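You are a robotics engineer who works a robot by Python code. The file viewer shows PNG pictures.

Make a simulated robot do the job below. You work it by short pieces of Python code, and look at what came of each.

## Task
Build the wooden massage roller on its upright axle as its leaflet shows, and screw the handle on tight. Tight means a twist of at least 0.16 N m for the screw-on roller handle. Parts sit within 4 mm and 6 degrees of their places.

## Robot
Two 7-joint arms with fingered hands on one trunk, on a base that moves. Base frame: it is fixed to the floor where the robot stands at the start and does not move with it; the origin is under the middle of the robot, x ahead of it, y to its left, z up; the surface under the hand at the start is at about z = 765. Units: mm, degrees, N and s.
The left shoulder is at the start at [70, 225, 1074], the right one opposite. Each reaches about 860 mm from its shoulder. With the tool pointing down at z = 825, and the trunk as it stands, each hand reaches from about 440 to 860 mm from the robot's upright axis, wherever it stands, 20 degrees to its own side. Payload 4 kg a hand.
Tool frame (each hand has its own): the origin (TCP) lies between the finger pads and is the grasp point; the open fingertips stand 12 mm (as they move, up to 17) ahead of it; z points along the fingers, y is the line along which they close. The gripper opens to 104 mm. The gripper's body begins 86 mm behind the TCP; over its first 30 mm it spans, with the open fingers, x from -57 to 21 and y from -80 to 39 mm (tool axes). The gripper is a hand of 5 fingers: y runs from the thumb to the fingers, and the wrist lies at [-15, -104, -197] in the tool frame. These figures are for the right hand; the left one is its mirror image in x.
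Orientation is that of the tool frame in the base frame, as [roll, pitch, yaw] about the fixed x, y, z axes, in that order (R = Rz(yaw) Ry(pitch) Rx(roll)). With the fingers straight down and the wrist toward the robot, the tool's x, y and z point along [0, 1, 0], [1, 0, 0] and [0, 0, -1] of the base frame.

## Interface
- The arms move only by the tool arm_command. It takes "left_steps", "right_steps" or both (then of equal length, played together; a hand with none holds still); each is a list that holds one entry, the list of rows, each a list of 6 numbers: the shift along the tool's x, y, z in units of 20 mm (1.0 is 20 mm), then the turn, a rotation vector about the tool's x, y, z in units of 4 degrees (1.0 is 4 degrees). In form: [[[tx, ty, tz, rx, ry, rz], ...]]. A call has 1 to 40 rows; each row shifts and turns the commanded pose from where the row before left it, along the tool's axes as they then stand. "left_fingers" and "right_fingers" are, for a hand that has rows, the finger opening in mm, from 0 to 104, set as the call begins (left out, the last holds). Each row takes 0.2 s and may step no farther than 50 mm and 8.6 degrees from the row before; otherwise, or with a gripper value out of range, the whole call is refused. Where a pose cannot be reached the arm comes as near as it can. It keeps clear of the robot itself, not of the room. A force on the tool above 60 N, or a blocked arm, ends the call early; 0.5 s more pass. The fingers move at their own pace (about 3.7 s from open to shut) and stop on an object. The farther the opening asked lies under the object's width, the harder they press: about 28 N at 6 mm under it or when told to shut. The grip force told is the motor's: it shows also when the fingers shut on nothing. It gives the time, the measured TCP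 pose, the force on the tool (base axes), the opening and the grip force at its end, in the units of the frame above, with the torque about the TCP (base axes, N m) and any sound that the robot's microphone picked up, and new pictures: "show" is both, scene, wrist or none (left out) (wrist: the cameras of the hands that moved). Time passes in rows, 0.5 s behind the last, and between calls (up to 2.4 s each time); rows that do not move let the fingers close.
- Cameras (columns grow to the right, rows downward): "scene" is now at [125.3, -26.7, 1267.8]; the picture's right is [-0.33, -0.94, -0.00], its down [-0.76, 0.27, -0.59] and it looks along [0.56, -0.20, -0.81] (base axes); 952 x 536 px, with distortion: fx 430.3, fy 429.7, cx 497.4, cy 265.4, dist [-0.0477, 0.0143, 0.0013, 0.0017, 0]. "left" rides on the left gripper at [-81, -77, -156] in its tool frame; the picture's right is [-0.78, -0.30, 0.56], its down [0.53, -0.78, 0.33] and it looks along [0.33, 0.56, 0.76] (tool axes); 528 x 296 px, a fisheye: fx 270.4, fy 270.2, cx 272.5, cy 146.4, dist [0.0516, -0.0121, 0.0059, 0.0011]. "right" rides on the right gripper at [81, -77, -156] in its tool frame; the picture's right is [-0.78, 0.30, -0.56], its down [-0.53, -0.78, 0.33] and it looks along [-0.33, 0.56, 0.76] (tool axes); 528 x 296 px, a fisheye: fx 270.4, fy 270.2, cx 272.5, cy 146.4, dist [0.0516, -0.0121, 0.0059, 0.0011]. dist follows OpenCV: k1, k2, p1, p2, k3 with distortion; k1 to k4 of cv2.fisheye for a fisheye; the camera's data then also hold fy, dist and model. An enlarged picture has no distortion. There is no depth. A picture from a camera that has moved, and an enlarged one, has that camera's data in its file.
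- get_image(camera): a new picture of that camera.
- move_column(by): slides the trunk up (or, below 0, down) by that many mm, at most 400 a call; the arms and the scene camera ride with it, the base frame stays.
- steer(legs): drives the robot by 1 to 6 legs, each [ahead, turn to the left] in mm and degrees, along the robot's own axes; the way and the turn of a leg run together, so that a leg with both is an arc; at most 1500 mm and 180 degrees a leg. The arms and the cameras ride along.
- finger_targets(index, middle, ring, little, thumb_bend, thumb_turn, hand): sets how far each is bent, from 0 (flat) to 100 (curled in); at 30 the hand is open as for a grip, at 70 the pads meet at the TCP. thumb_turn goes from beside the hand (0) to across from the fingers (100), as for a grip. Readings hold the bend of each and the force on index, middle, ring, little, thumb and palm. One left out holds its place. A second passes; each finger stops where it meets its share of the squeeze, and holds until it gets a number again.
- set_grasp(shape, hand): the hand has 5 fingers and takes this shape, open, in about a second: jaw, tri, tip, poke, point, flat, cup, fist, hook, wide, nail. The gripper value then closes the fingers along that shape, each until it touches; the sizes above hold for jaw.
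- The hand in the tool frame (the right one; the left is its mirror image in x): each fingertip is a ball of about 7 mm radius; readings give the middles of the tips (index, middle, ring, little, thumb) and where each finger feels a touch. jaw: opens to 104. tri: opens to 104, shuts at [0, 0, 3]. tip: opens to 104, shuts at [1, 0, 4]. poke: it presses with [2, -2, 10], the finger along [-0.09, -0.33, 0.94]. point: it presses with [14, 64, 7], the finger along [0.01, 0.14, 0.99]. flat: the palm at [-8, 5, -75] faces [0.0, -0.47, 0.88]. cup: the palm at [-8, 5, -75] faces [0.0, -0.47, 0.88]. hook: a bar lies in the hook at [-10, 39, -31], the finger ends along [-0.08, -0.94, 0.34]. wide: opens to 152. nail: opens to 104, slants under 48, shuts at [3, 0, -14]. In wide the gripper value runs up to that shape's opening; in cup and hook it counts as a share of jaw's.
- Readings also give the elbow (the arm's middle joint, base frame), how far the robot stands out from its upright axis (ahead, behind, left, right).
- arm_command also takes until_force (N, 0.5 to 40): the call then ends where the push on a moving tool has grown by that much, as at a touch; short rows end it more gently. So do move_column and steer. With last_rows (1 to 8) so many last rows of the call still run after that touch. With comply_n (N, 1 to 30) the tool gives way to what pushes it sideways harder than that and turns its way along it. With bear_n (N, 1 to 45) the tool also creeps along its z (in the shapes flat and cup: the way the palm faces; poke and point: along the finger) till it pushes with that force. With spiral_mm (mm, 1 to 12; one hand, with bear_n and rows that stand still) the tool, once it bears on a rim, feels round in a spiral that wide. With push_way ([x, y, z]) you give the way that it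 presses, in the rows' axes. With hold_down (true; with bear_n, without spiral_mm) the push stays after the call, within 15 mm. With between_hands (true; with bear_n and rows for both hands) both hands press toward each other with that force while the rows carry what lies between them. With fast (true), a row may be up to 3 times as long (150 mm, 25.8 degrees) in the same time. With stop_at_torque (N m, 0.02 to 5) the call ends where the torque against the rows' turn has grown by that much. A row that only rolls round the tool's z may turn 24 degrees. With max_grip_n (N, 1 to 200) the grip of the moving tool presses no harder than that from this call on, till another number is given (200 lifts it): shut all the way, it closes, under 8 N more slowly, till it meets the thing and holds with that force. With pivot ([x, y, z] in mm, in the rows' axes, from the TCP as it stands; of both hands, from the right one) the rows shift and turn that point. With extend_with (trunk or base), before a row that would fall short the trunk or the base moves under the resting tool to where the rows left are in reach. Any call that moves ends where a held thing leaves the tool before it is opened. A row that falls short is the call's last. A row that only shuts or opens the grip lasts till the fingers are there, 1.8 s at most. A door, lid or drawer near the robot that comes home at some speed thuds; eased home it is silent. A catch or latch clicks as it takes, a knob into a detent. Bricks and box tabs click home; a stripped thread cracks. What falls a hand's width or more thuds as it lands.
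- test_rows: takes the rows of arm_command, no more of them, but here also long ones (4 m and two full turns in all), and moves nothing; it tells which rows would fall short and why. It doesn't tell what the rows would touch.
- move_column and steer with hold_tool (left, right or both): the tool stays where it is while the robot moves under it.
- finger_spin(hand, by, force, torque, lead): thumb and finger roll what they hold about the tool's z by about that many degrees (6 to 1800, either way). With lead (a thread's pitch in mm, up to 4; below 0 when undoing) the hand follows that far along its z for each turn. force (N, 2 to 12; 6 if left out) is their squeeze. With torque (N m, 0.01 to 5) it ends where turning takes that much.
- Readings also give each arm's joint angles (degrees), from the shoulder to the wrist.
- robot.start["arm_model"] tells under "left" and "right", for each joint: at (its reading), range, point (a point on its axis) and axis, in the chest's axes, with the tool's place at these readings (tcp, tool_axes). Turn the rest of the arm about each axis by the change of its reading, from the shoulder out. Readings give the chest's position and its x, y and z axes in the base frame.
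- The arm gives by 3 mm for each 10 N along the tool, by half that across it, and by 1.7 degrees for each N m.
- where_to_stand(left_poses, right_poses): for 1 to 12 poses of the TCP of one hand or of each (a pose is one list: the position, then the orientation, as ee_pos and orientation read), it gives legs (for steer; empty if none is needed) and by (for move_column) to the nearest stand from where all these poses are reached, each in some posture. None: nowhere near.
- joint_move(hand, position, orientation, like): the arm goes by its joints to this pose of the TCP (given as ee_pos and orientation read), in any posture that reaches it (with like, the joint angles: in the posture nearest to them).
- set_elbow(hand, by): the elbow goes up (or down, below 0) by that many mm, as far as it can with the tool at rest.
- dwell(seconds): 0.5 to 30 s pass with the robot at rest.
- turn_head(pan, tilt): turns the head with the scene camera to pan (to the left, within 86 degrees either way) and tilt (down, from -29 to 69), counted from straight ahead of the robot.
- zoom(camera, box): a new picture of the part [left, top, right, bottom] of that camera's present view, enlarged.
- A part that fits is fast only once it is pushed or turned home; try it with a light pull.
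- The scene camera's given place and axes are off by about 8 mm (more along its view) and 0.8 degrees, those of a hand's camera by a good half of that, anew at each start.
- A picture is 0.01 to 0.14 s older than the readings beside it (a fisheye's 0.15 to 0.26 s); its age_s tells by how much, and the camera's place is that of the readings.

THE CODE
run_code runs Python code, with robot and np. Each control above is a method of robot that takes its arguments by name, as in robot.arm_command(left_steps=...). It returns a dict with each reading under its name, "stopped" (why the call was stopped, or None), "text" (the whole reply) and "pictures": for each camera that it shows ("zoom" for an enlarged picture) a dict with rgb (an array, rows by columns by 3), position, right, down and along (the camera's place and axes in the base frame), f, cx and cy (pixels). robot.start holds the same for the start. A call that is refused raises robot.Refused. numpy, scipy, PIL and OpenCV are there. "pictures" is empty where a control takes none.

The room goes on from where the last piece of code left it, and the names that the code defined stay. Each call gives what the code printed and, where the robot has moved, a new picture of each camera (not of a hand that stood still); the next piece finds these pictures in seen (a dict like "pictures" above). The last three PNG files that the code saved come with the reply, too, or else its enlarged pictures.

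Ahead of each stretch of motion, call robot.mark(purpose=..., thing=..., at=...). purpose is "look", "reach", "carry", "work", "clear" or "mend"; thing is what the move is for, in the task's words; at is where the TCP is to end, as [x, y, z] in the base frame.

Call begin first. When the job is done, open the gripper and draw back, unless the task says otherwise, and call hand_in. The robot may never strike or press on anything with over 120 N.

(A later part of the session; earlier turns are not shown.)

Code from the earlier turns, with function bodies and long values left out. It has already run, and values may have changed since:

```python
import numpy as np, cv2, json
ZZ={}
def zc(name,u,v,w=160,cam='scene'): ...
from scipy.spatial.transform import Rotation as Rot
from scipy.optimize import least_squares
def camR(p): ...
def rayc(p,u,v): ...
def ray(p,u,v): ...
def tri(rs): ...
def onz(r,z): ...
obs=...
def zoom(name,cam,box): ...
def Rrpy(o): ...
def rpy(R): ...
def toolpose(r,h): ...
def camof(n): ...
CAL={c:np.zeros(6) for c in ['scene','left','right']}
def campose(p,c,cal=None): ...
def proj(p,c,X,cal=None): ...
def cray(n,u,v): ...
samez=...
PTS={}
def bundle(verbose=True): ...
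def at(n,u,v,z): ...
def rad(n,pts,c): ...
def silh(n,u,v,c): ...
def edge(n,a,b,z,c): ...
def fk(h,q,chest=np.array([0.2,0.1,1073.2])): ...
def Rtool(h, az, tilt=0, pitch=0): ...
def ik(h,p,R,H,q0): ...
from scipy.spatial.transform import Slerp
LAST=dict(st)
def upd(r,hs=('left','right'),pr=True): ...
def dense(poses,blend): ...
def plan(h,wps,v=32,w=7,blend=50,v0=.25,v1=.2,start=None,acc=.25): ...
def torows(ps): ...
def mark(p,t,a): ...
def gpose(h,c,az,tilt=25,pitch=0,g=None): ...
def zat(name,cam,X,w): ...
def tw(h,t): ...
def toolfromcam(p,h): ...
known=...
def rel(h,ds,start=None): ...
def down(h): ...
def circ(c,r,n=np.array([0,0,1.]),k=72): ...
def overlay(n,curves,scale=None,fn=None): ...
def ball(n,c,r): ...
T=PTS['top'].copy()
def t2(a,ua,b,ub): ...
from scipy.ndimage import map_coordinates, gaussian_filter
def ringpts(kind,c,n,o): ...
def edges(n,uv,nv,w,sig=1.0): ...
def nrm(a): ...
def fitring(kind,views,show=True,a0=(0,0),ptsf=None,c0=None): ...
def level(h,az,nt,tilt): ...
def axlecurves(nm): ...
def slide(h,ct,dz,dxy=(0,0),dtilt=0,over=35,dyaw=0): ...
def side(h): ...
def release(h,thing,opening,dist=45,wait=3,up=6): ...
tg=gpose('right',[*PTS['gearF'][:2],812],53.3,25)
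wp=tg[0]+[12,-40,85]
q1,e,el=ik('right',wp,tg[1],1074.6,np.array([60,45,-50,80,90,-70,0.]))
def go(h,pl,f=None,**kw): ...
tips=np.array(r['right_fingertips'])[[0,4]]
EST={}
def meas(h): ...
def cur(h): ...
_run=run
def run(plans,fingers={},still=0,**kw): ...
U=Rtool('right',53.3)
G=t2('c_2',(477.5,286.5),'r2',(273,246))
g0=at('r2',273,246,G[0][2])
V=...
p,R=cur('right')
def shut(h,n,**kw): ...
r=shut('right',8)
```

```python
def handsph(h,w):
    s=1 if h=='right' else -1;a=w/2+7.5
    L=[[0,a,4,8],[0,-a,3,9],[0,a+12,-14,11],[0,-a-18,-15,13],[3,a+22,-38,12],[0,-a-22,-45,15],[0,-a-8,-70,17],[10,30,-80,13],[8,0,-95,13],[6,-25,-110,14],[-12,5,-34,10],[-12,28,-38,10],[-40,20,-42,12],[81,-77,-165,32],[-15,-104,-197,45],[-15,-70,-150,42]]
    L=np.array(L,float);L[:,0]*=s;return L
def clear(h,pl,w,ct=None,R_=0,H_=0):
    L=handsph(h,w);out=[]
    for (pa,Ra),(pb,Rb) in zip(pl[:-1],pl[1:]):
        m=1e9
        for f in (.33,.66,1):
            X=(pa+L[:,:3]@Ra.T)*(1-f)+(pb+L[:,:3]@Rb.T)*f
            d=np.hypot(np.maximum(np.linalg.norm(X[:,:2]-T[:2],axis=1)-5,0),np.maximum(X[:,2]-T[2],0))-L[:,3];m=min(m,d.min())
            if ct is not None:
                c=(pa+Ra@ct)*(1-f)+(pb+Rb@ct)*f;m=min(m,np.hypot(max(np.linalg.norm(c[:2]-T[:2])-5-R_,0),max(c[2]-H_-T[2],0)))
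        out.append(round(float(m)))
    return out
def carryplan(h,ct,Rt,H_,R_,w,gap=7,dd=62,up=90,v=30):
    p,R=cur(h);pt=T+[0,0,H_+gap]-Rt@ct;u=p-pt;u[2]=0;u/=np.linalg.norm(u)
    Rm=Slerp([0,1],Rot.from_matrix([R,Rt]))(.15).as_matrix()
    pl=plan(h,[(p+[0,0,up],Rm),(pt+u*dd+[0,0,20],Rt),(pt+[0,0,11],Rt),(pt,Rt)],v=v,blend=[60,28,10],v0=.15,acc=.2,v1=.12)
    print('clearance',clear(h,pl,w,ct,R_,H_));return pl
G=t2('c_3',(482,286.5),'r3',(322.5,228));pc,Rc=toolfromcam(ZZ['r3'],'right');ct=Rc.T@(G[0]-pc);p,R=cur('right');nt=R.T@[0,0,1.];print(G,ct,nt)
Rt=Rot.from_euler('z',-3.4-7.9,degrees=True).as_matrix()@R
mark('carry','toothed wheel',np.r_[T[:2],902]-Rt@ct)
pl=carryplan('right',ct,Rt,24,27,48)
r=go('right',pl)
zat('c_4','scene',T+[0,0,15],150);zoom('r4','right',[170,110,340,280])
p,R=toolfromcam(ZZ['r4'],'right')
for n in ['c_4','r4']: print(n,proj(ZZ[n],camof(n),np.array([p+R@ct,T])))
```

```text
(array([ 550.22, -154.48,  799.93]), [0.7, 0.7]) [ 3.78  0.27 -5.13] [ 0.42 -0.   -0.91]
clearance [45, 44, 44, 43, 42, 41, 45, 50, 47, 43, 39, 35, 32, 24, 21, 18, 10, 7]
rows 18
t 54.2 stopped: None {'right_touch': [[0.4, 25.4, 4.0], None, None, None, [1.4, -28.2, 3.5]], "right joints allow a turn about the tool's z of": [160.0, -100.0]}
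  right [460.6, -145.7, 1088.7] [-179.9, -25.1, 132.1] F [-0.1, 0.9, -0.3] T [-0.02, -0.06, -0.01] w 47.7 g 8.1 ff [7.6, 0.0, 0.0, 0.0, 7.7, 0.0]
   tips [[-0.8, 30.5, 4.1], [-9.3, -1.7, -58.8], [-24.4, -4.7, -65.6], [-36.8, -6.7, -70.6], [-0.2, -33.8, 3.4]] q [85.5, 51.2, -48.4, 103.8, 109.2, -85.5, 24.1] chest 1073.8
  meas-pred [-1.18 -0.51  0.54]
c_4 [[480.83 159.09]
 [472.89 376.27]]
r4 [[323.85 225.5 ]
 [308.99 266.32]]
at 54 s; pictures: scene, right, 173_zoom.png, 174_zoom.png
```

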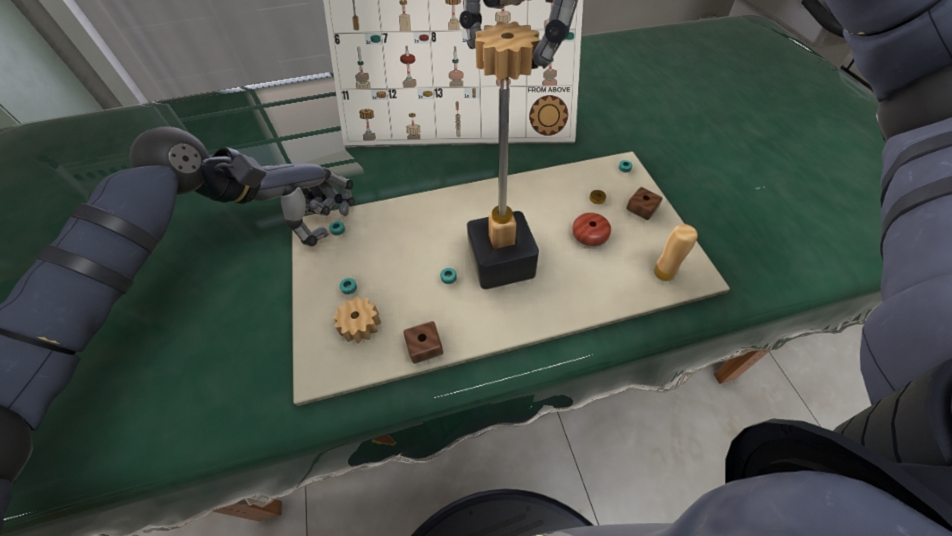

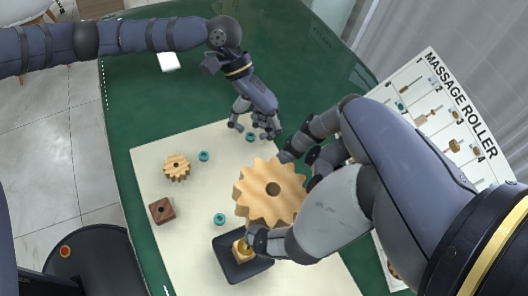

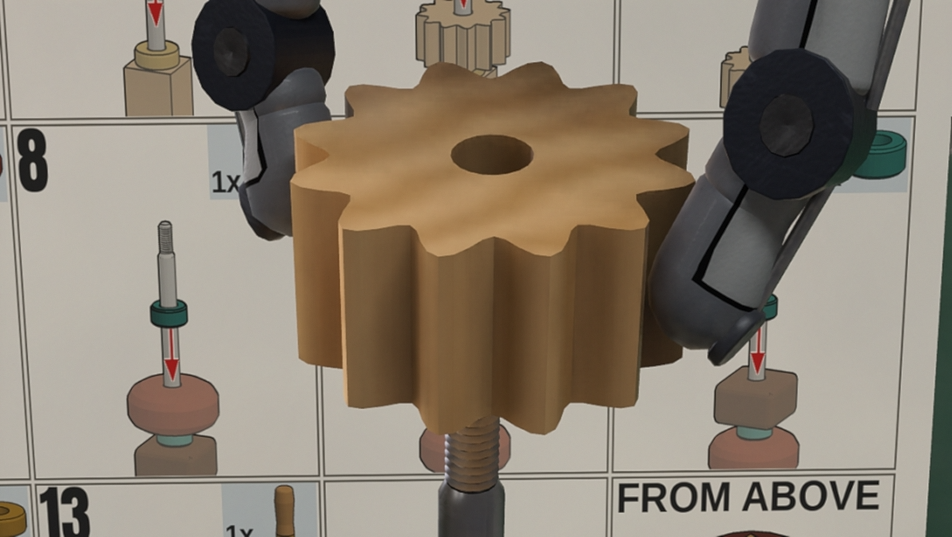

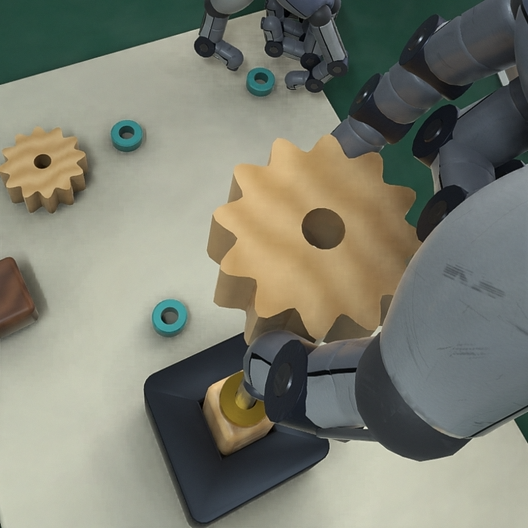

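```python
def findhole(n,X,uv0=None,r=5.5,nv_=np.array([0,0,1.]),srch=14):
    c=camof(n);C=proj(ZZ[n],c,circ(X,r,nv_,48));c0=proj(ZZ[n],c,np.array(X,float));C=C-c0
    tg=np.roll(C,-1,0)-np.roll(C,1,0);nv=np.c_[tg[:,1],-tg[:,0]];nv/=np.linalg.norm(nv,axis=1)[:,None];nv*=np.sign(np.sum(nv*C,1))[:,None]
    u=np.array(c0 if uv0 is None else uv0,float);im=gaussian_filter(np.sqrt(ZZ[n]['rgb'].astype(float)),(1,1,0))
    g=np.arange(-srch,srch+1);D=np.stack(np.meshgrid(g,g),-1).reshape(-1,2)
    def smp(P): return np.stack([map_coordinates(im[...,k],[P[...,1],P[...,0]],order=1,mode='nearest') for k in range(3)],-1)
    P=u+D[:,None,:]+C[None];sc=np.sqrt(np.linalg.norm(smp(P+1.5*nv)-smp(P-1.5*nv),axis=2)).mean(1);u=u+D[sc.argmax()];k=1.
    for w in [3,2]:
        e,gg=edges(n,u+k*C,nv,w)
        s=least_squares(lambda x:np.r_[np.sum((x[:2]+x[2]*C-e)*nv,1)*np.clip(gg/.3,0,1),(x[2]-1)*10],np.r_[u,k],loss='cauchy',f_scale=.5);u=s.x[:2];k=s.x[2]
    return round(float(u[0]),2),round(float(u[1]),2),round(float(k),3),round(float(np.median(abs(s.fun))),2)
def shot(n): return (camof(n),)+tuple(np.round(ZZ[n]['position'],1))
DEL={}
def campose(p,c,cal=None,d=None):
    cal=CAL[c] if cal is None else cal
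    if d is None: d=DEL.get((c,)+tuple(np.round(p['position'],1)),np.zeros(6))
    if '_R' not in p: p['_R']=camR(p)
    R=p['_R'];x=cal+d;return np.array(p['position'],float)+R@x[:3],R@cv2.Rodrigues(np.radians(x[3:]))[0]
def bundle(verbose=False,show=None):
    names=list(obs);X0=[PTS[k] if k in PTS else tri([cray(*o[:3]) for o in obs[k]])[0] for k in names]
    cams=['scene','left','right'];allo=[(i,)+o[:3] for i,k in enumerate(names) for o in obs[k]]
    shots=sorted({shot(o[1]) for o in allo}|{shot(o[0]) for o in known});rep={shot(o[1]):o[1] for o in allo};rep.update({shot(o[0]):o[0] for o in known})
    si=np.array([shots.index(shot(o[1])) for o in allo]+[shots.index(shot(o[0])) for o in known])
    rc=np.array([rayc(ZZ[o[1]],o[2],o[3]) for o in allo]+[rayc(ZZ[o[0]],o[1],o[2]) for o in known])
    sg=np.array([1.5 if 'corner' in names[o[0]] else .25 if camof(o[1])=='scene' else .6 if o[1][1:3]=='0_' else .3 for o in allo]+[1.2 for o in known])
    pi=np.array([o[0] for o in allo]);KX=np.array([o[3] for o in known]);n0=18+3*len(names)
    def res(x,rp=False):
        cal={c:x[6*i:6*i+6] for i,c in enumerate(cams)};P=x[18:n0].reshape(-1,3);D=x[n0:].reshape(-1,6)
        cp=[campose(ZZ[rep[s]],s[0],cal[s[0]],D[i]) for i,s in enumerate(shots)];O=np.array([c[0] for c in cp]);Rm=np.array([c[1] for c in cp])
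        E=np.cross(np.einsum('ni,nij->nj',np.vstack([P[pi],KX])-O[si],Rm[si]),rc)
        if rp: print([(names[o[0]],o[1],round(float(np.linalg.norm(e)),2)) for o,e in zip(allo,E) if np.linalg.norm(e)>.45],np.linalg.norm(E[len(allo):],axis=1))
        r=[(E/sg[:,None]).ravel()]
        for g in samez: r.append([(P[names.index(k),2]-P[names.index(g[0]),2])/.2 for k in g[1:]])
        for c in cams: r.append(cal[c]/(np.array([6,6,10,.7,.7,.7])*(1 if c=='scene' else .6)))
        for i,s in enumerate(shots): r.append(D[i]/(np.array([.15]*3+[.02]*3) if s[0]=='scene' else np.array([.7]*3+[.1]*3)))
        return np.concatenate(r)
    s=least_squares(res,np.concatenate([CAL[c] for c in cams]+X0+[DEL.get(k,np.zeros(6)) for k in shots]),max_nfev=8)
    res(s.x,True);global COV,BN;COV=np.linalg.inv(s.jac.T@s.jac);BN=names
    for i,c in enumerate(cams): CAL[c]=s.x[6*i:6*i+6];print(c,CAL[c])
    for i,k in enumerate(shots):
        DEL[k]=s.x[n0+6*i:n0+6*i+6]
        if verbose: print(rep[k],DEL[k])
    for i,k in enumerate(names):
        PTS[k]=s.x[18+3*i:21+3*i]
        if verbose or k in (show or []): print(k,PTS[k])
def relsig(a,b):
    J=np.zeros((3,len(COV)));i,j=BN.index(a),BN.index(b);J[:,18+3*i:21+3*i]=np.eye(3);J[:,18+3*j:21+3*j]=-np.eye(3)
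    return PTS[a]-PTS[b],np.sqrt(np.diag(J@COV@J.T))
def landmarks(pre,cam,ks):
    for k in ks:
        n=pre+'_'+k;zat(n,cam,PTS[k],70 if cam!='scene' else 160);f=findhole(n,PTS[k]);print(k,f,proj(ZZ[n],cam,PTS[k]))
        if f[3]<.35 and abs(f[2]-1)<.06: obs[k].append((n,f[0],f[1]))
landmarks('r4','right',['tealM','tealNL','tealFL','gearN','blockL'])
obs['gearF']+=[('c_2',)+findhole('c_2',PTS['gearF'])[:2],('r2',)+findhole('r2',PTS['gearF'])[:2]]
obs['g3']=[(n,)+findhole(n,G[0])[:2] for n in ['c_3','r3']]
obs['g4']=[(n,)+findhole(n,p+R@ct,uv)[:2] for n,uv in [('c_4',(492,155)),('r4',(323,228))]]
obs['w5']=[('b_5',492.12,315.36),('l5',273.27,256.68)];obs['w9']=[('b_9',482.39,229.32),('l9',246.28,243.45)];obs['t10']=[('b_10',474,234),('l10',219,213),('r10',350,110)]
obs['washL']+=[('b_2',497.5,312),('l2',253,254)];obs['top']+=[('l9',285.5,285),('c_1t',471.5,132.5)]
obs['i2']=[('c_2',294,198),('r2',328,110)]
print(obs['g3'],obs['g4'],obs['gearF'])
bundle(True);print(relsig('g4','top'),relsig('w9','top'),relsig('t10','top'))
```

```text
tealM (274.7, 247.83, 0.996, 0.02) [273.54 249.99]
tealNL (272.23, 262.59, 0.994, 0.02) [271.07 262.39]
tealFL (266.04, 265.32, 0.993, 0.07) [266.94 264.98]
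gearN (279.68, 257.3, 0.986, 0.02) [276.74 258.32]
blockL (286.54, 243.83, 0.989, 0.01) [284.09 246.01]
[('c_3', 481.42, 286.27), ('r3', 322.42, 227.24)] [('c_4', 491.69, 154.15), ('r4', 323.05, 227.88)] [('a_stand', 441, 91), ('r0_c', 430, 236.5), ('l0_parts', 341, 178.5), ('l1_g', 232.5, 299.5), ('c_2', 477.08, 286.78), ('r2', 272.92, 245.52)]
[('cornerFL', 'r0_d', 0.47)] [0.85 0.46 0.91 0.68 0.6  0.96 0.93 0.38 0.25 0.23 0.17 0.39 0.56 0.17 0.04 0.99 1.05]
scene [-5.61  5.4  -4.24 -0.55 -0.17 -0.25]
left [1.99 0.62 6.34 0.02 0.07 0.45]
right [-3.83  1.55 -4.57  0.01  0.52  0.14]
l10 [-0.15 -0.13  0.01  0.01 -0.01  0.  ]
l9 [ 0.16 -0.17  0.03  0.01  0.01 -0.  ]
l5 [ 0.01  0.05 -0.01 -0.    0.   -0.  ]
l0_thumb [-0.11  0.09  0.21 -0.   -0.01 -0.01]
l1 [-0.31  0.28 -0.17 -0.02 -0.02  0.04]
l2 [ 0.47 -0.1   0.02  0.01  0.03 -0.01]
r0_thumb [ 0.14  0.18  0.07 -0.01  0.04  0.01]
r10 [-0.13  0.15 -0.03 -0.01 -0.01 -0.01]
r4 [ 0.08  0.15 -0.22 -0.01  0.02  0.01]
r3 [ 0.35 -0.62  0.09  0.04  0.02 -0.  ]
r2 [-0.58  0.2   0.02 -0.02 -0.04  0.01]
b_2 [ 0.01  0.    0.   -0.    0.   -0.  ]
a_ltips [ 0.01 -0.   -0.    0.    0.    0.  ]
b_5 [ 0. -0.  0.  0.  0.  0.]
c_1t [-0.  0.  0. -0. -0. -0.]
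b_1 [-0.  0. -0. -0. -0. -0.]
c_4 [-0.01 -0.   -0.    0.   -0.   -0.  ]
b_9 [-0.  0.  0. -0. -0. -0.]
c_2 [-0.01  0.   -0.   -0.   -0.   -0.  ]
b_10 [-0. -0. -0.  0. -0. -0.]
top [ 460.33 -142.88 1062.95]
tealR [ 577.12 -404.82  786.63]
washR [ 528.   -327.99  784.68]
blockR [ 485.52 -384.94  800.42]
red [ 464.43 -283.98  800.37]
gearF [ 550.46 -152.94  800.55]
tealM [457.64 -64.74 786.62]
tealFL [596.29  70.87 786.65]
washL [595.52  20.15 784.66]
tealNL [485.96  68.71 786.62]
gearN [425.5   63.27 800.56]
blockL [368.09  -9.16 800.42]
cornerFR [ 613.06 -441.9   774.95]
cornerFL [646.26 136.52 774.94]
g3 [ 550.04 -153.89  800.68]
g4 [ 457.31 -144.   1095.15]
w5 [593.55  21.4  785.25]
w9 [ 461.11 -143.47 1077.01]
t10 [ 459.18 -141.99 1063.  ]
i2 [ 576.33 -121.77  812.03]
(array([-3.01, -1.12, 32.2 ]), array([0.9 , 0.44, 0.68])) (array([ 0.79, -0.58, 14.06]), array([0.6 , 0.38, 0.65])) (array([-1.15,  0.89,  0.05]), array([0.98, 0.47, 0.74]))
at 54 s; pictures: 181_zoom.png, 183_zoom.png, 185_zoom.png
```

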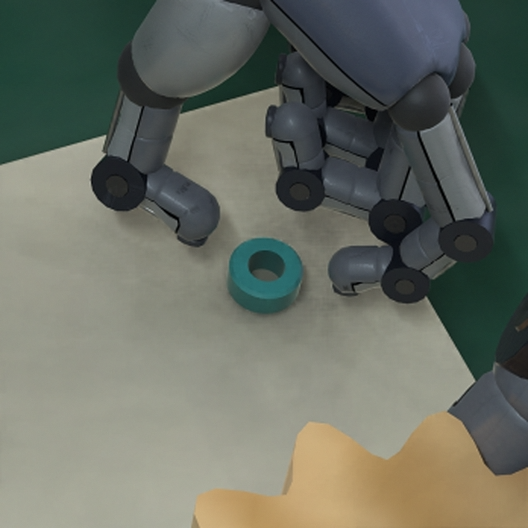

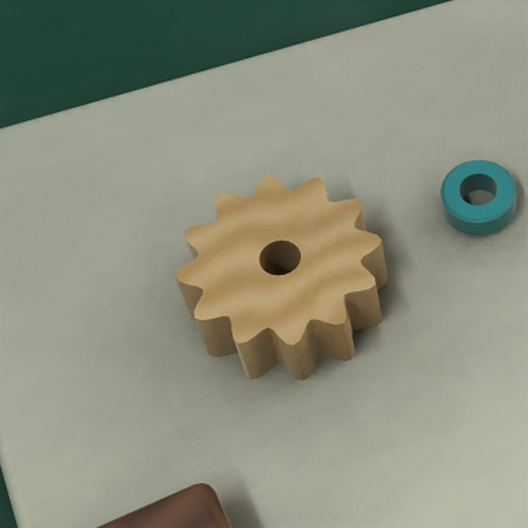

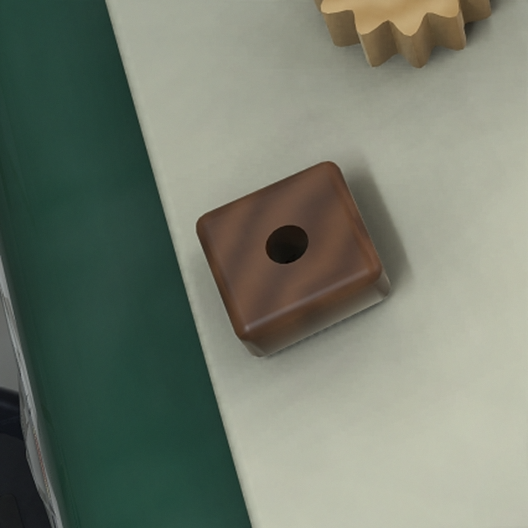

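```python
T=PTS['top'].copy();MAT=776.6
off=PTS['g4']-T;d=np.array([-off[0],-off[1],0]);p,R=cur('right');ct=R.T@(PTS['g4']-p);print(ct)
r=run({'right':rel('right',[d*.5+[0,0,-2],d*.5+[0,0,-2.5]]+[[0,0,-4]]*9)},until_force=3)
zat('c_5','scene',T+[0,0,-10],150);zoom('r5','right',[220,130,320,230])
p,R=cur('right')
for n in ['c_5','r5']: print(n,proj(ZZ[n],camof(n),np.array([p+R@ct,T])))
```

```text
[ 5.44 -1.94 -5.55]
rows 11
t 56.8 stopped: None {'right_touch': [[-0.3, 25.6, 4.1], None, None, None, [1.4, -27.7, 3.0]], "right joints allow a turn about the tool's z of": [170.0, -110.0]}
  right [463.9, -146.5, 1048.0] [-179.9, -25.1, 132.1] F [0.1, 0.4, -0.4] T [-0.02, 0.0, 0.0] w 47.6 g 8.8 ff [7.7, 0.1, 0.0, 0.1, 7.8, 0.0]
   tips [[-0.8, 30.5, 4.1], [-9.3, -1.7, -58.8], [-24.4, -4.7, -65.6], [-36.8, -6.7, -70.6], [-0.2, -33.8, 3.4]] q [79.9, 53.2, -49.0, 106.9, 106.9, -81.5, 22.1] chest 1073.8
  meas-pred [ 0.01 -1.96  0.45]
c_5 [[480.79 257.8 ]
 [477.63 204.57]]
r5 [[270.75 306.23]
 [279.48 277.99]]
at 57 s; pictures: scene, right, 189_zoom.png, 190_zoom.png
```

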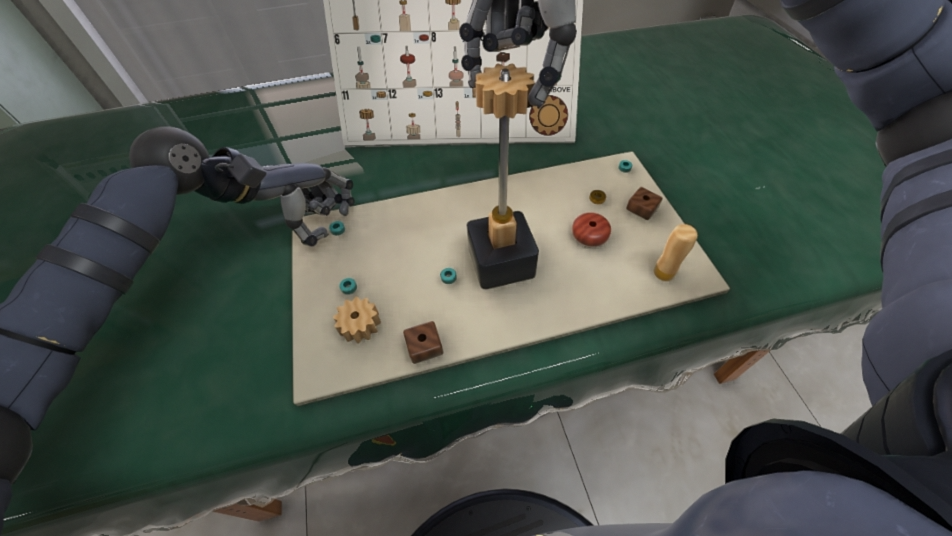

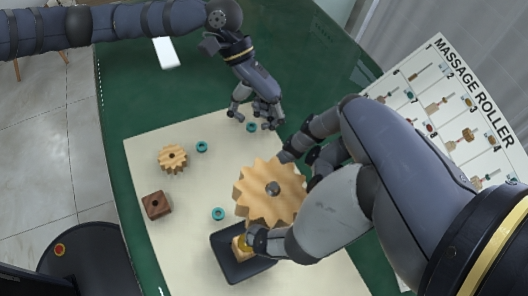

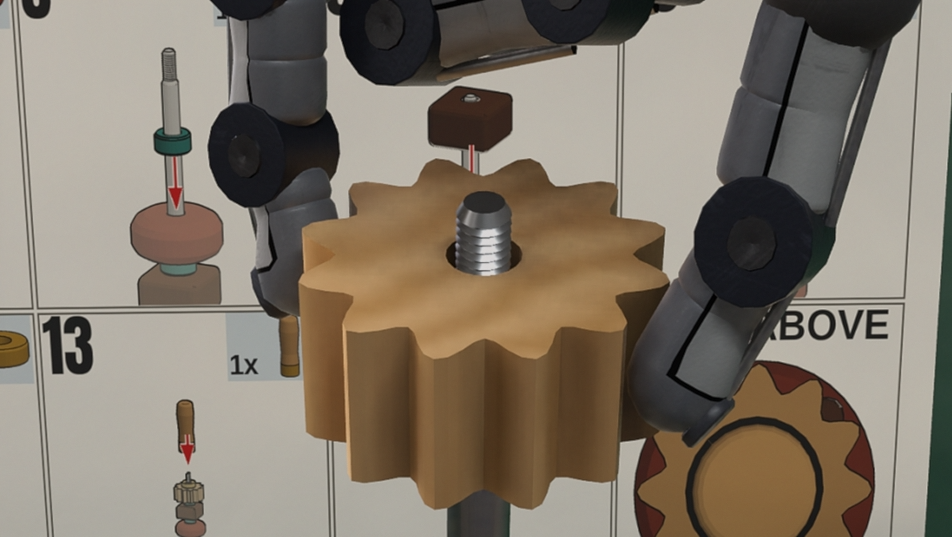

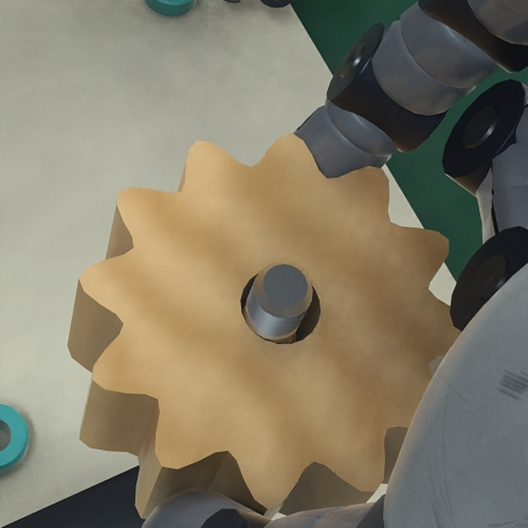

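```python
tip=at('c_5',484.5,202,T[2]);print(tip-T)
zw=silh('c_3',578.5,343.5,T)[1];zg=silh('c_5',484,255.5,tip)[1];print(zw,zg)
def steps(D,v=13):
    a=[4,8];b=[9,6,3.5,2,1]
    if D<45: k=D/sum(a+b);return [x*k for x in a+b]
    m=D-sum(a+b);n=int(np.ceil(m/v));return a+[m/n]*n+b
D=zg-24-zw-.3;print(D);assert 148<D<156
r=go('right',slide('right',ct,steps(D),(T-tip)[:2]))
p,R=cur('right');print(p+R@ct)
zat('c_6','scene',p+R@ct-[0,0,10],150)
```

```text
[ 0.31 -1.15  0.  ]
878.6 1054.9
152.00000000000006
rows 17
t 60.7 stopped: None {'right_touch': [[0.1, 25.0, 3.6], None, None, None, [1.2, -27.1, 3.0]], "right joints allow a turn about the tool's z of": [190.0, -170.0]}
  right [463.5, -143.9, 897.1] [-179.9, -25.1, 132.1] F [-0.5, 0.1, -0.3] T [-0.02, -0.02, -0.04] w 47.6 g 7.8 ff [7.7, 0.0, 0.0, 0.1, 7.7, 0.0]
   tips [[-0.8, 30.5, 4.1], [-9.3, -1.7, -58.8], [-24.4, -4.7, -65.6], [-36.8, -6.7, -70.6], [-0.2, -33.8, 3.4]] q [60.7, 58.6, -54.5, 113.2, 97.2, -64.5, 13.4] chest 1073.3
  meas-pred [-1.17 -1.03  0.99]
[ 459.67 -142.65  903.09]
at 61 s; pictures: scene, right, 196_zoom.png
```

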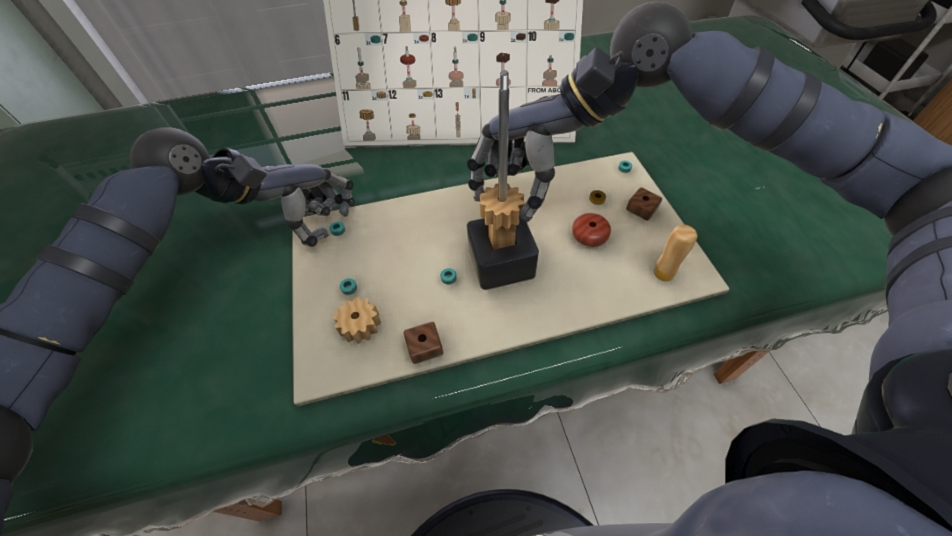

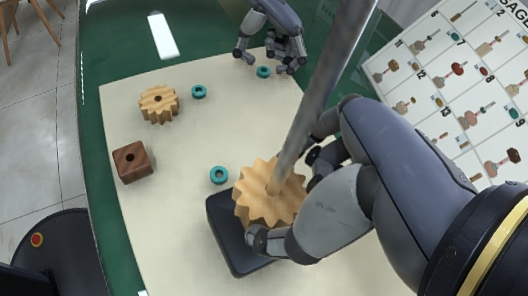

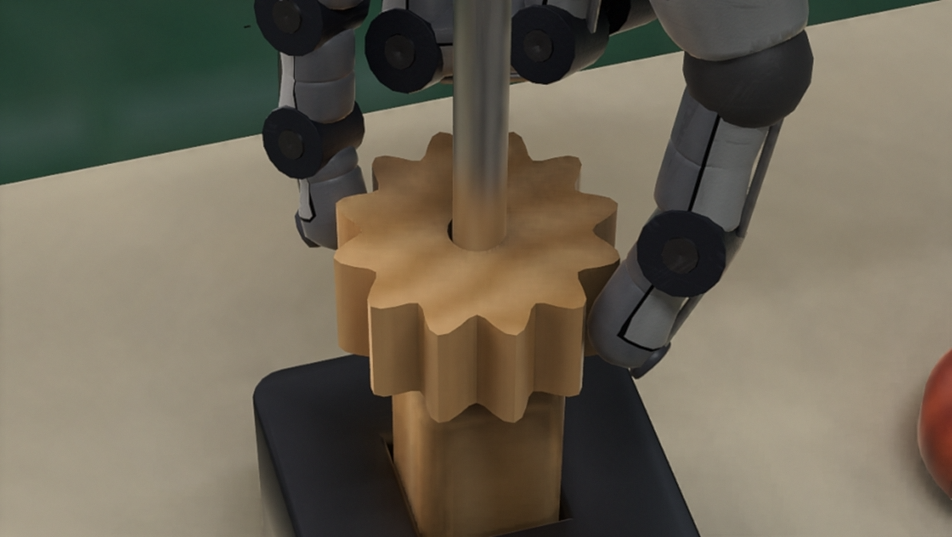

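```python
r=release('right','toothed wheel',66,dist=55,wait=3)
tg=gpose('right',[*PTS['blockR'][:2],MAT+24+8],31.4,25)
mark('reach','dark block',tg[0]-[0,0,18])
r=go('right',plan('right',[(tg[0]+[4,22,55],tg[1]),tg],blend=50),56)
zc('d_1',495,220,190)
zat('d_2','scene',PTS['tealFL']+[0,0,10],120);zat('l12','left',PTS['tealFL'],100)
def measure(h,ns,X):
    f=[findhole(n,X) for n in ns];c=tri([cray(n,*a[:2]) for n,a in zip(ns,f)]);print(f,c)
    p,R=toolfromcam(ZZ[ns[1]],h);tips=p+np.array(LAST[h+'_fingertips'])[[0,4]]@R.T
    az=np.degrees(np.arctan2(R[1,1],R[0,1]));U=Rtool(h,az);print('az',round(az,1),'tips rel. part',(tips-c[0])@U,'in tool',R.T@(c[0]-p))
    return c[0],U,R.T@(c[0]-p)
measure('left',['d_2','l12'],PTS['tealFL'])
```

```text
rows 9
t 63.7 stopped: None {"right joints allow a turn about the tool's z of": [200.0, -140.0]}
  right [499.0, -184.6, 902.3] [-179.9, -25.1, 132.1] F [1.0, -0.9, 0.1] T [-0.03, 0.03, 0.0] w 66.8 g 0.1 ff [0.1, 0.0, 0.1, 0.0, 0.1, 0.1]
   tips [[-0.1, 39.9, 4.0], [-9.0, -2.8, -47.0], [-24.4, -6.2, -55.5], [-35.9, -9.7, -61.1], [0.2, -41.8, 3.0]] q [61.5, 58.2, -52.5, 103.0, 102.1, -68.7, 3.5] chest 1073.3
  meas-pred [-1.35 -0.22 -0.46]
rows 11
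t 66.2 stopped: None {"right joints allow a turn about the tool's z of": [200.0, -80.0]}
  right [486.2, -386.8, 811.2] [-179.7, -25.0, 121.3] F [-0.1, 0.3, 0.4] T [0.0, 0.0, -0.02] w 56.2 g 0.0 ff [0.1, 0.0, 0.0, 0.0, 0.0, 0.0]
   tips [[0.0, 34.4, 4.7], [-9.0, -2.8, -47.0], [-24.4, -6.2, -55.5], [-35.9, -9.7, -61.1], [0.2, -36.0, 2.3]] q [43.6, 77.2, -49.6, 87.7, 119.9, -61.2, -27.6] chest 1074.6
  meas-pred [-1.19  0.39 -0.45]
[(496.18, 304.71, 1.0, 0.03), (271.72, 257.58, 1.004, 0.05)] (array([595.51,  70.91, 787.26]), [0.2, 0.2])
az -45.2 tips rel. part [[  1.25  23.47  -8.92]
 [  2.98 -24.63  -9.58]] in tool [ 0.11  0.54 -4.69]
at 66 s; pictures: scene, right, 203_zoom.png, 205_zoom.png, 207_zoom.png
```

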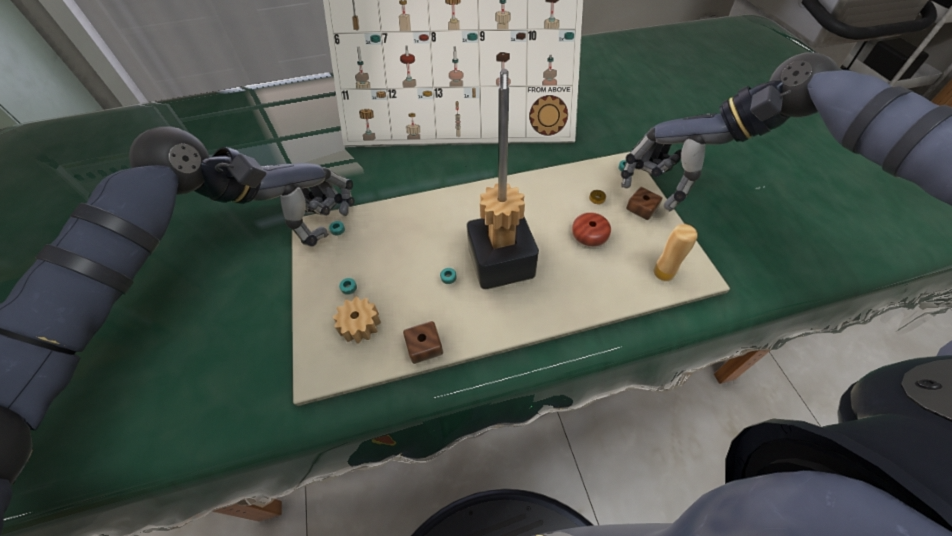

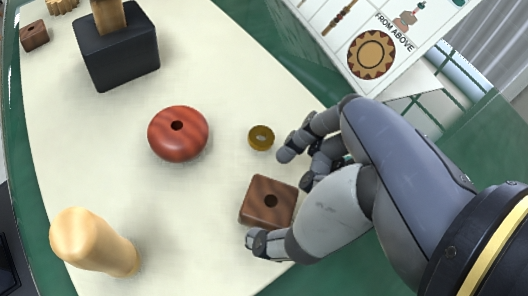

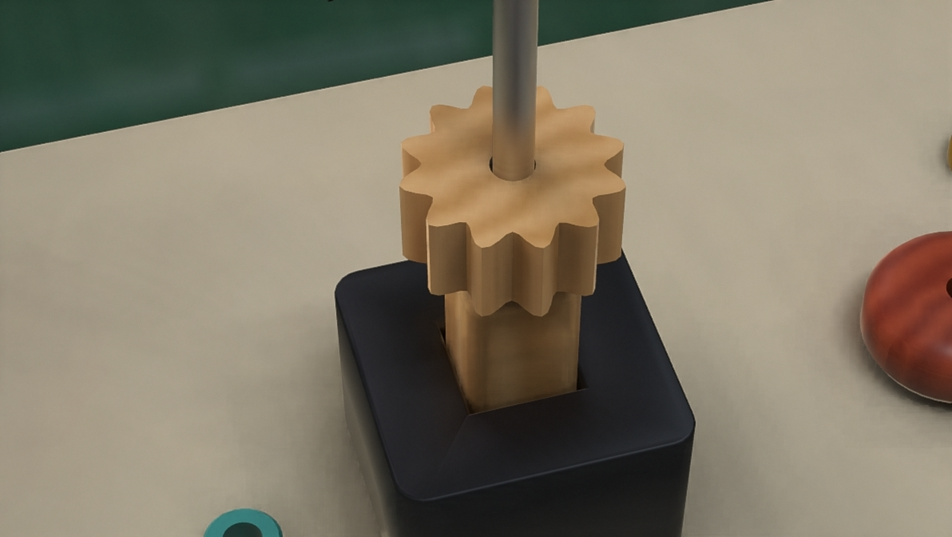

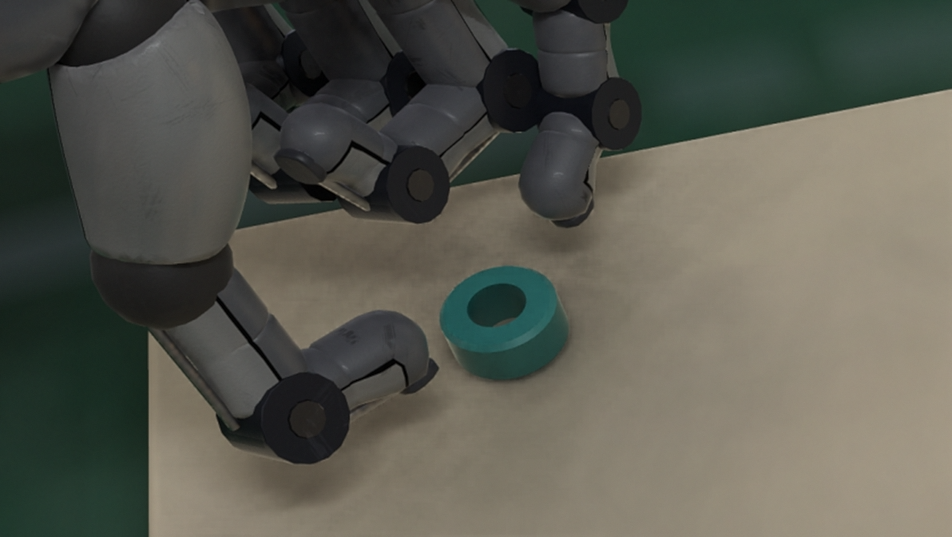

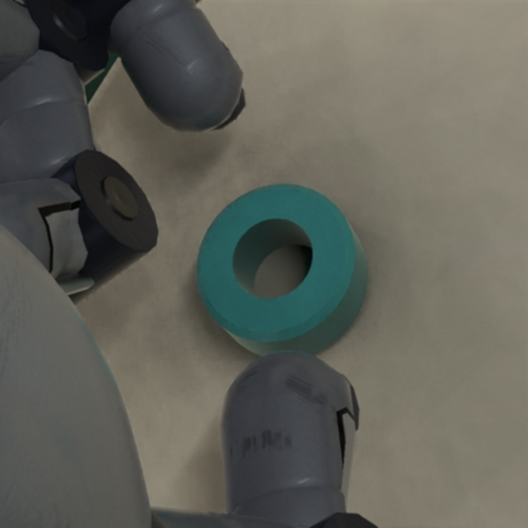

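```python
def nailpick(h,d,depth,n=5):
    k=max(1,int(np.ceil((depth-2.5)/4)))
    r=run({h:rel(h,[np.array(d)/k+[0,0,-(depth-2.5)/k]]*k+[[0,0,-.9]]*7)},until_force=2)
    assert r['stopped'],'no touch'
    return run({h:[cur(h)]*2},{h:0},max_grip_n=n,bear_n=3,push_way=down(h))
U=Rtool('left',-45.2)
mark('reach','teal spacer',cur('left')[0]-[0,0,11])
r=nailpick('left',U@[-.4,1.2,0],10.8)
zat('d_3','scene',PTS['tealFL']+[0,0,10],120);zoom('l13','left',[215,140,315,240])
mark('carry','teal spacer',np.r_[T[:2],898])
r=run({'left':rel('left',[[0,0,4],[0,0,8],[0,0,8]])})
zat('d_4','scene',PTS['tealFL']+[0,0,28],120);zoom('l14','left',[215,140,315,240])
measure('left',['d_3','l13'],PTS['tealFL']);measure('left',['d_4','l14'],PTS['tealFL']+[0,0,18])
```

```text
rows 10
t 68.8 stopped: stopped in row 10 (left hand): the force on the tool changed by as much as was asked; the commanded pose now lies on the row's line, as far along as the tool got {'left_touch': [[3.6, 19.1, -7.4], None, None, None, [3.0, -27.4, -7.8]], "left joints allow a turn about the tool's z of": [60.0, -150.0], 'stopped in row 10 (left hand)': "the force on the tool changed by as much as was asked; the commanded pose now lies on the row's line, as far along as the tool got"}
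  left [596.0, 67.9, 771.0] [-179.9, 20.1, 44.9] F [-0.2, 0.0, 1.8] T [0.01, 0.0, 0.01] w 34.3 g 0.0 ff [0.3, 0.0, 0.0, 0.0, 0.4, 0.0]
   tips [[-1.8, 24.0, -13.5], [9.3, -4.3, -48.3], [25.6, -7.2, -54.9], [36.2, -8.2, -62.1], [-0.4, -24.1, -14.7]] q [55.3, 28.3, -53.3, 77.0, 80.1, -64.8, -5.8] chest 1074.5
  meas-pred [ 0.29 -0.18  3.  ]
rows 1
t 70.3 stopped: None {'left_touch': [[-1.5, 11.3, -10.8], None, None, None, [-1.8, -12.7, -13.0]], "left joints allow a turn about the tool's z of": [60.0, -150.0]}
  left [595.9, 68.1, 770.5] [-179.9, 20.2, 44.9] F [-0.6, 1.0, 1.9] T [-0.03, -0.01, -0.01] w 16.3 g 5.1 ff [8.3, 0.0, 0.1, 0.0, 7.8, 0.0]
   tips [[-2.7, 15.1, -12.9], [7.7, -4.7, -52.6], [24.9, -7.7, -59.6], [35.3, -8.4, -65.4], [-3.0, -17.9, -15.2]] q [55.3, 28.3, -53.3, 77.0, 80.1, -64.7, -5.9] chest 1074.6
  meas-pred [ 0.13  0.04 -0.48]
rows 3
t 71.3 stopped: None {'left_touch': [[-2.3, 8.6, -12.7], None, None, None, [-1.8, -11.9, -14.9]], "left joints allow a turn about the tool's z of": [60.0, -150.0]}
  left [595.4, 67.3, 789.5] [-179.9, 20.2, 44.9] F [0.4, -0.4, 0.6] T [-0.02, -0.04, -0.01] w 17.0 g 2.6 ff [4.3, 0.0, 0.1, 0.0, 4.2, 0.0]
   tips [[-3.0, 13.5, -13.2], [9.0, -3.1, -54.5], [25.4, -6.1, -61.2], [37.1, -7.1, -67.1], [-1.8, -18.6, -15.1]] q [56.7, 28.6, -52.8, 78.3, 80.3, -66.4, -4.3] chest 1074.6
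  meas-pred [-0.14 -0.31 -0.87]
[(500.37, 303.11, 1.0, 0.03), (251.93, 255.57, 1.0, 0.06)] (array([596.51,  70.18, 786.68]), [0.1, 0.1])
az -45.2 tips rel. part [[ -0.09  13.68   2.51]
 [  1.7  -18.42   1.11]] in tool [ -3.78  -0.18 -15.57]
[(500.24, 306.37, 1.002, 0.12), (250.55, 259.38, 1.008, 0.15)] (array([596.97,  70.45, 804.49]), [0.2, 0.2])
az -45.2 tips rel. part [[ -0.64  13.53   1.1 ]
 [  1.14 -18.57  -0.29]] in tool [ -2.77  -0.03 -14.45]
at 71 s; pictures: scene, left, 216_zoom.png, 220_zoom.png, 221_zoom.png
```

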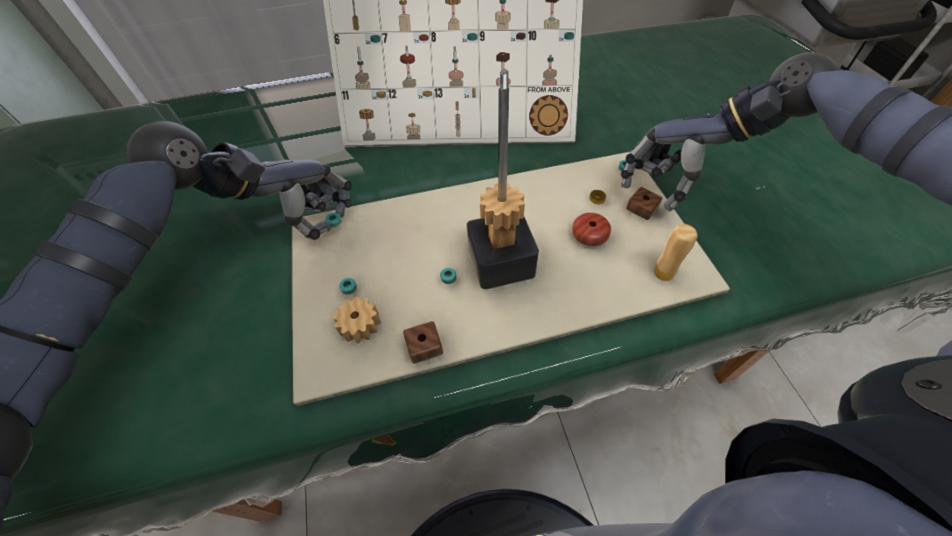

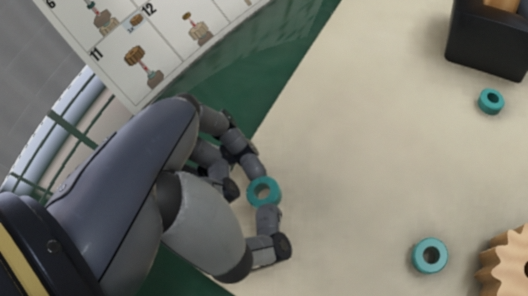

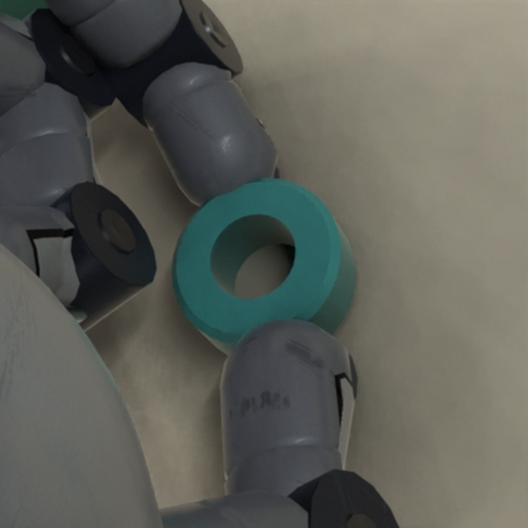

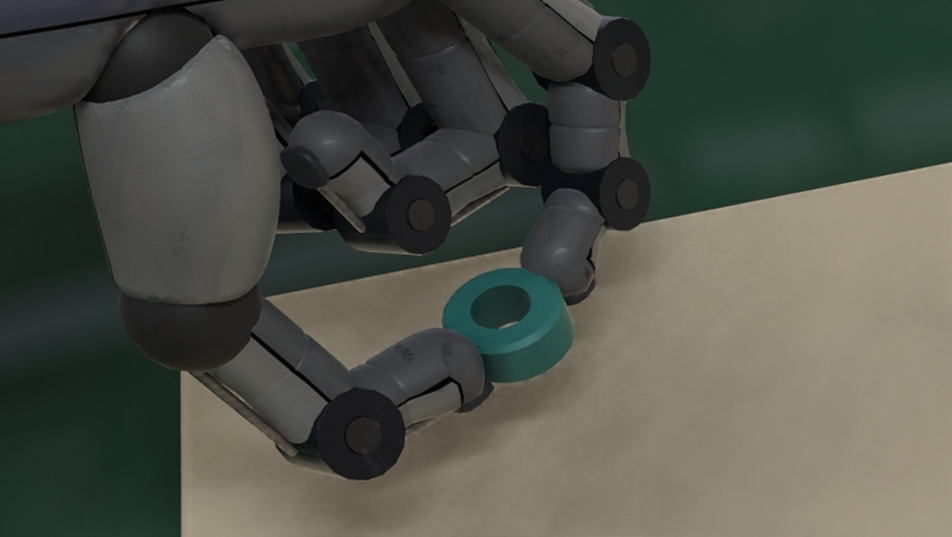

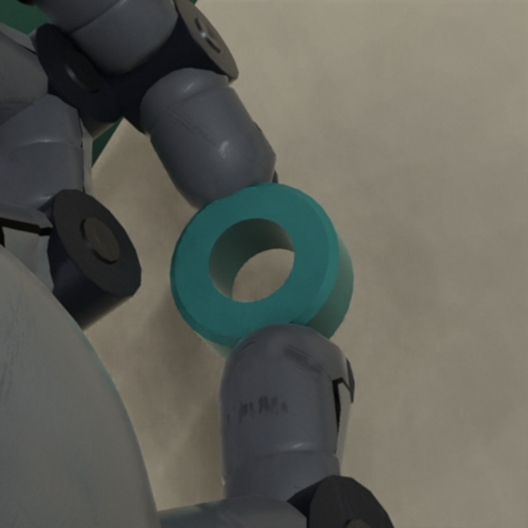

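```python
c0,n0,_=fitring('teal',{'d_3':(500.4,303.1),'l13':(251.9,255.6)},False)
c,n,_=fitring('teal',{'d_4':(500.2,306.4),'l14':(250.6,259.4)},False)
n=n-n0+[0,0,1];n/=np.linalg.norm(n);assert n[2]>.99
zc('d_5t',505,95);f=findhole('d_5t',T,r=2.65);print('tip',f,at('d_5t',f[0],f[1],T[2])-T)
p,R=cur('left');ct=R.T@(c-p);nt=R.T@n;print(ct,nt)
Rt=level('left',-62,nt,20)
r=go('left',carryplan('left',ct,Rt,10,11,17,gap=6,dd=50))
zat('d_5','scene',T+[0,0,8],120);zoom('l15','left',[215,140,315,240])
p,R=cur('left');cc,_,_=measure('left',['d_5','l15'],p+R@ct)
c,n,uv=fitring('teal',{k:findhole(k,cc)[:2] for k in ['d_5','l15']},False);print(c-T)
for nm in ['d_5','l15']: overlay(nm,axlecurves(nm)+[circ(c,5.5,n)])
```

```text
lean of normal toward x,y [ 0.38 -0.02] centre [596.5   70.18 786.7 ] [0.1, 0.1] depth [-0.81 -0.38] med res 0.13 {'d_3': array([500.36, 303.06]), 'l13': array([251.95, 255.58])}
lean of normal toward x,y [ 0.04 -1.05] centre [596.97  70.44 804.52] [0.2, 0.2] depth [-0.39 -1.39] med res 0.15 {'d_4': array([500.24, 306.25]), 'l14': array([250.53, 259.23])}
tip (470.65, 124.21, 1.12, 0.08) [ 0.2  -0.05  0.  ]
[ -2.49  -0.39 -14.13] [-0.36  0.01 -0.93]
clearance [224, 224, 225, 225, 220, 210, 191, 170, 149, 127, 106, 85, 64, 43, 23, 8, 5, 2, 2]
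rows 19
t 75.6 stopped: None {'left_touch': [[-1.5, 10.1, -11.8], None, None, None, [-3.5, -11.7, -13.8]], "left joints allow a turn about the tool's z of": [80.0, -110.0]}
  left [458.7, -145.8, 1064.0] [179.5, 21.1, 27.9] F [-0.1, -1.7, 0.8] T [0.0, 0.02, 0.03] w 15.7 g 3.4 ff [4.5, 0.0, 0.0, 0.0, 4.5, 0.0]
   tips [[-3.1, 14.7, -13.2], [8.4, -2.4, -53.4], [25.1, -5.4, -61.3], [37.1, -7.1, -67.1], [-4.1, -17.9, -14.2]] q [85.5, 3.0, -52.3, 83.2, 87.4, -84.8, 22.7] chest 1074.9
  meas-pred [ 0.26 -0.4  -1.06]
[(485.79, 210.42, 1.014, 0.38), (256.14, 256.8, 1.014, 0.14)] (array([ 459.79, -143.61, 1078.25]), [0.1, 0.1])
az -61.9 tips rel. part [[ -0.02  14.59   1.  ]
 [ -0.59 -18.02  -0.01]] in tool [ -3.49   0.12 -14.26]
lean of normal toward x,y [-0.09  1.36] centre [ 459.83 -143.63 1078.23] [0.1, 0.1] depth [-2.62 -1.43] med res 0.08 {'d_5': array([485.85, 210.38]), 'l15': array([255.92, 256.71])}
[-0.5  -0.75 15.28]
at 76 s; pictures: scene, left, ov_d_5.png, ov_l15.png
```

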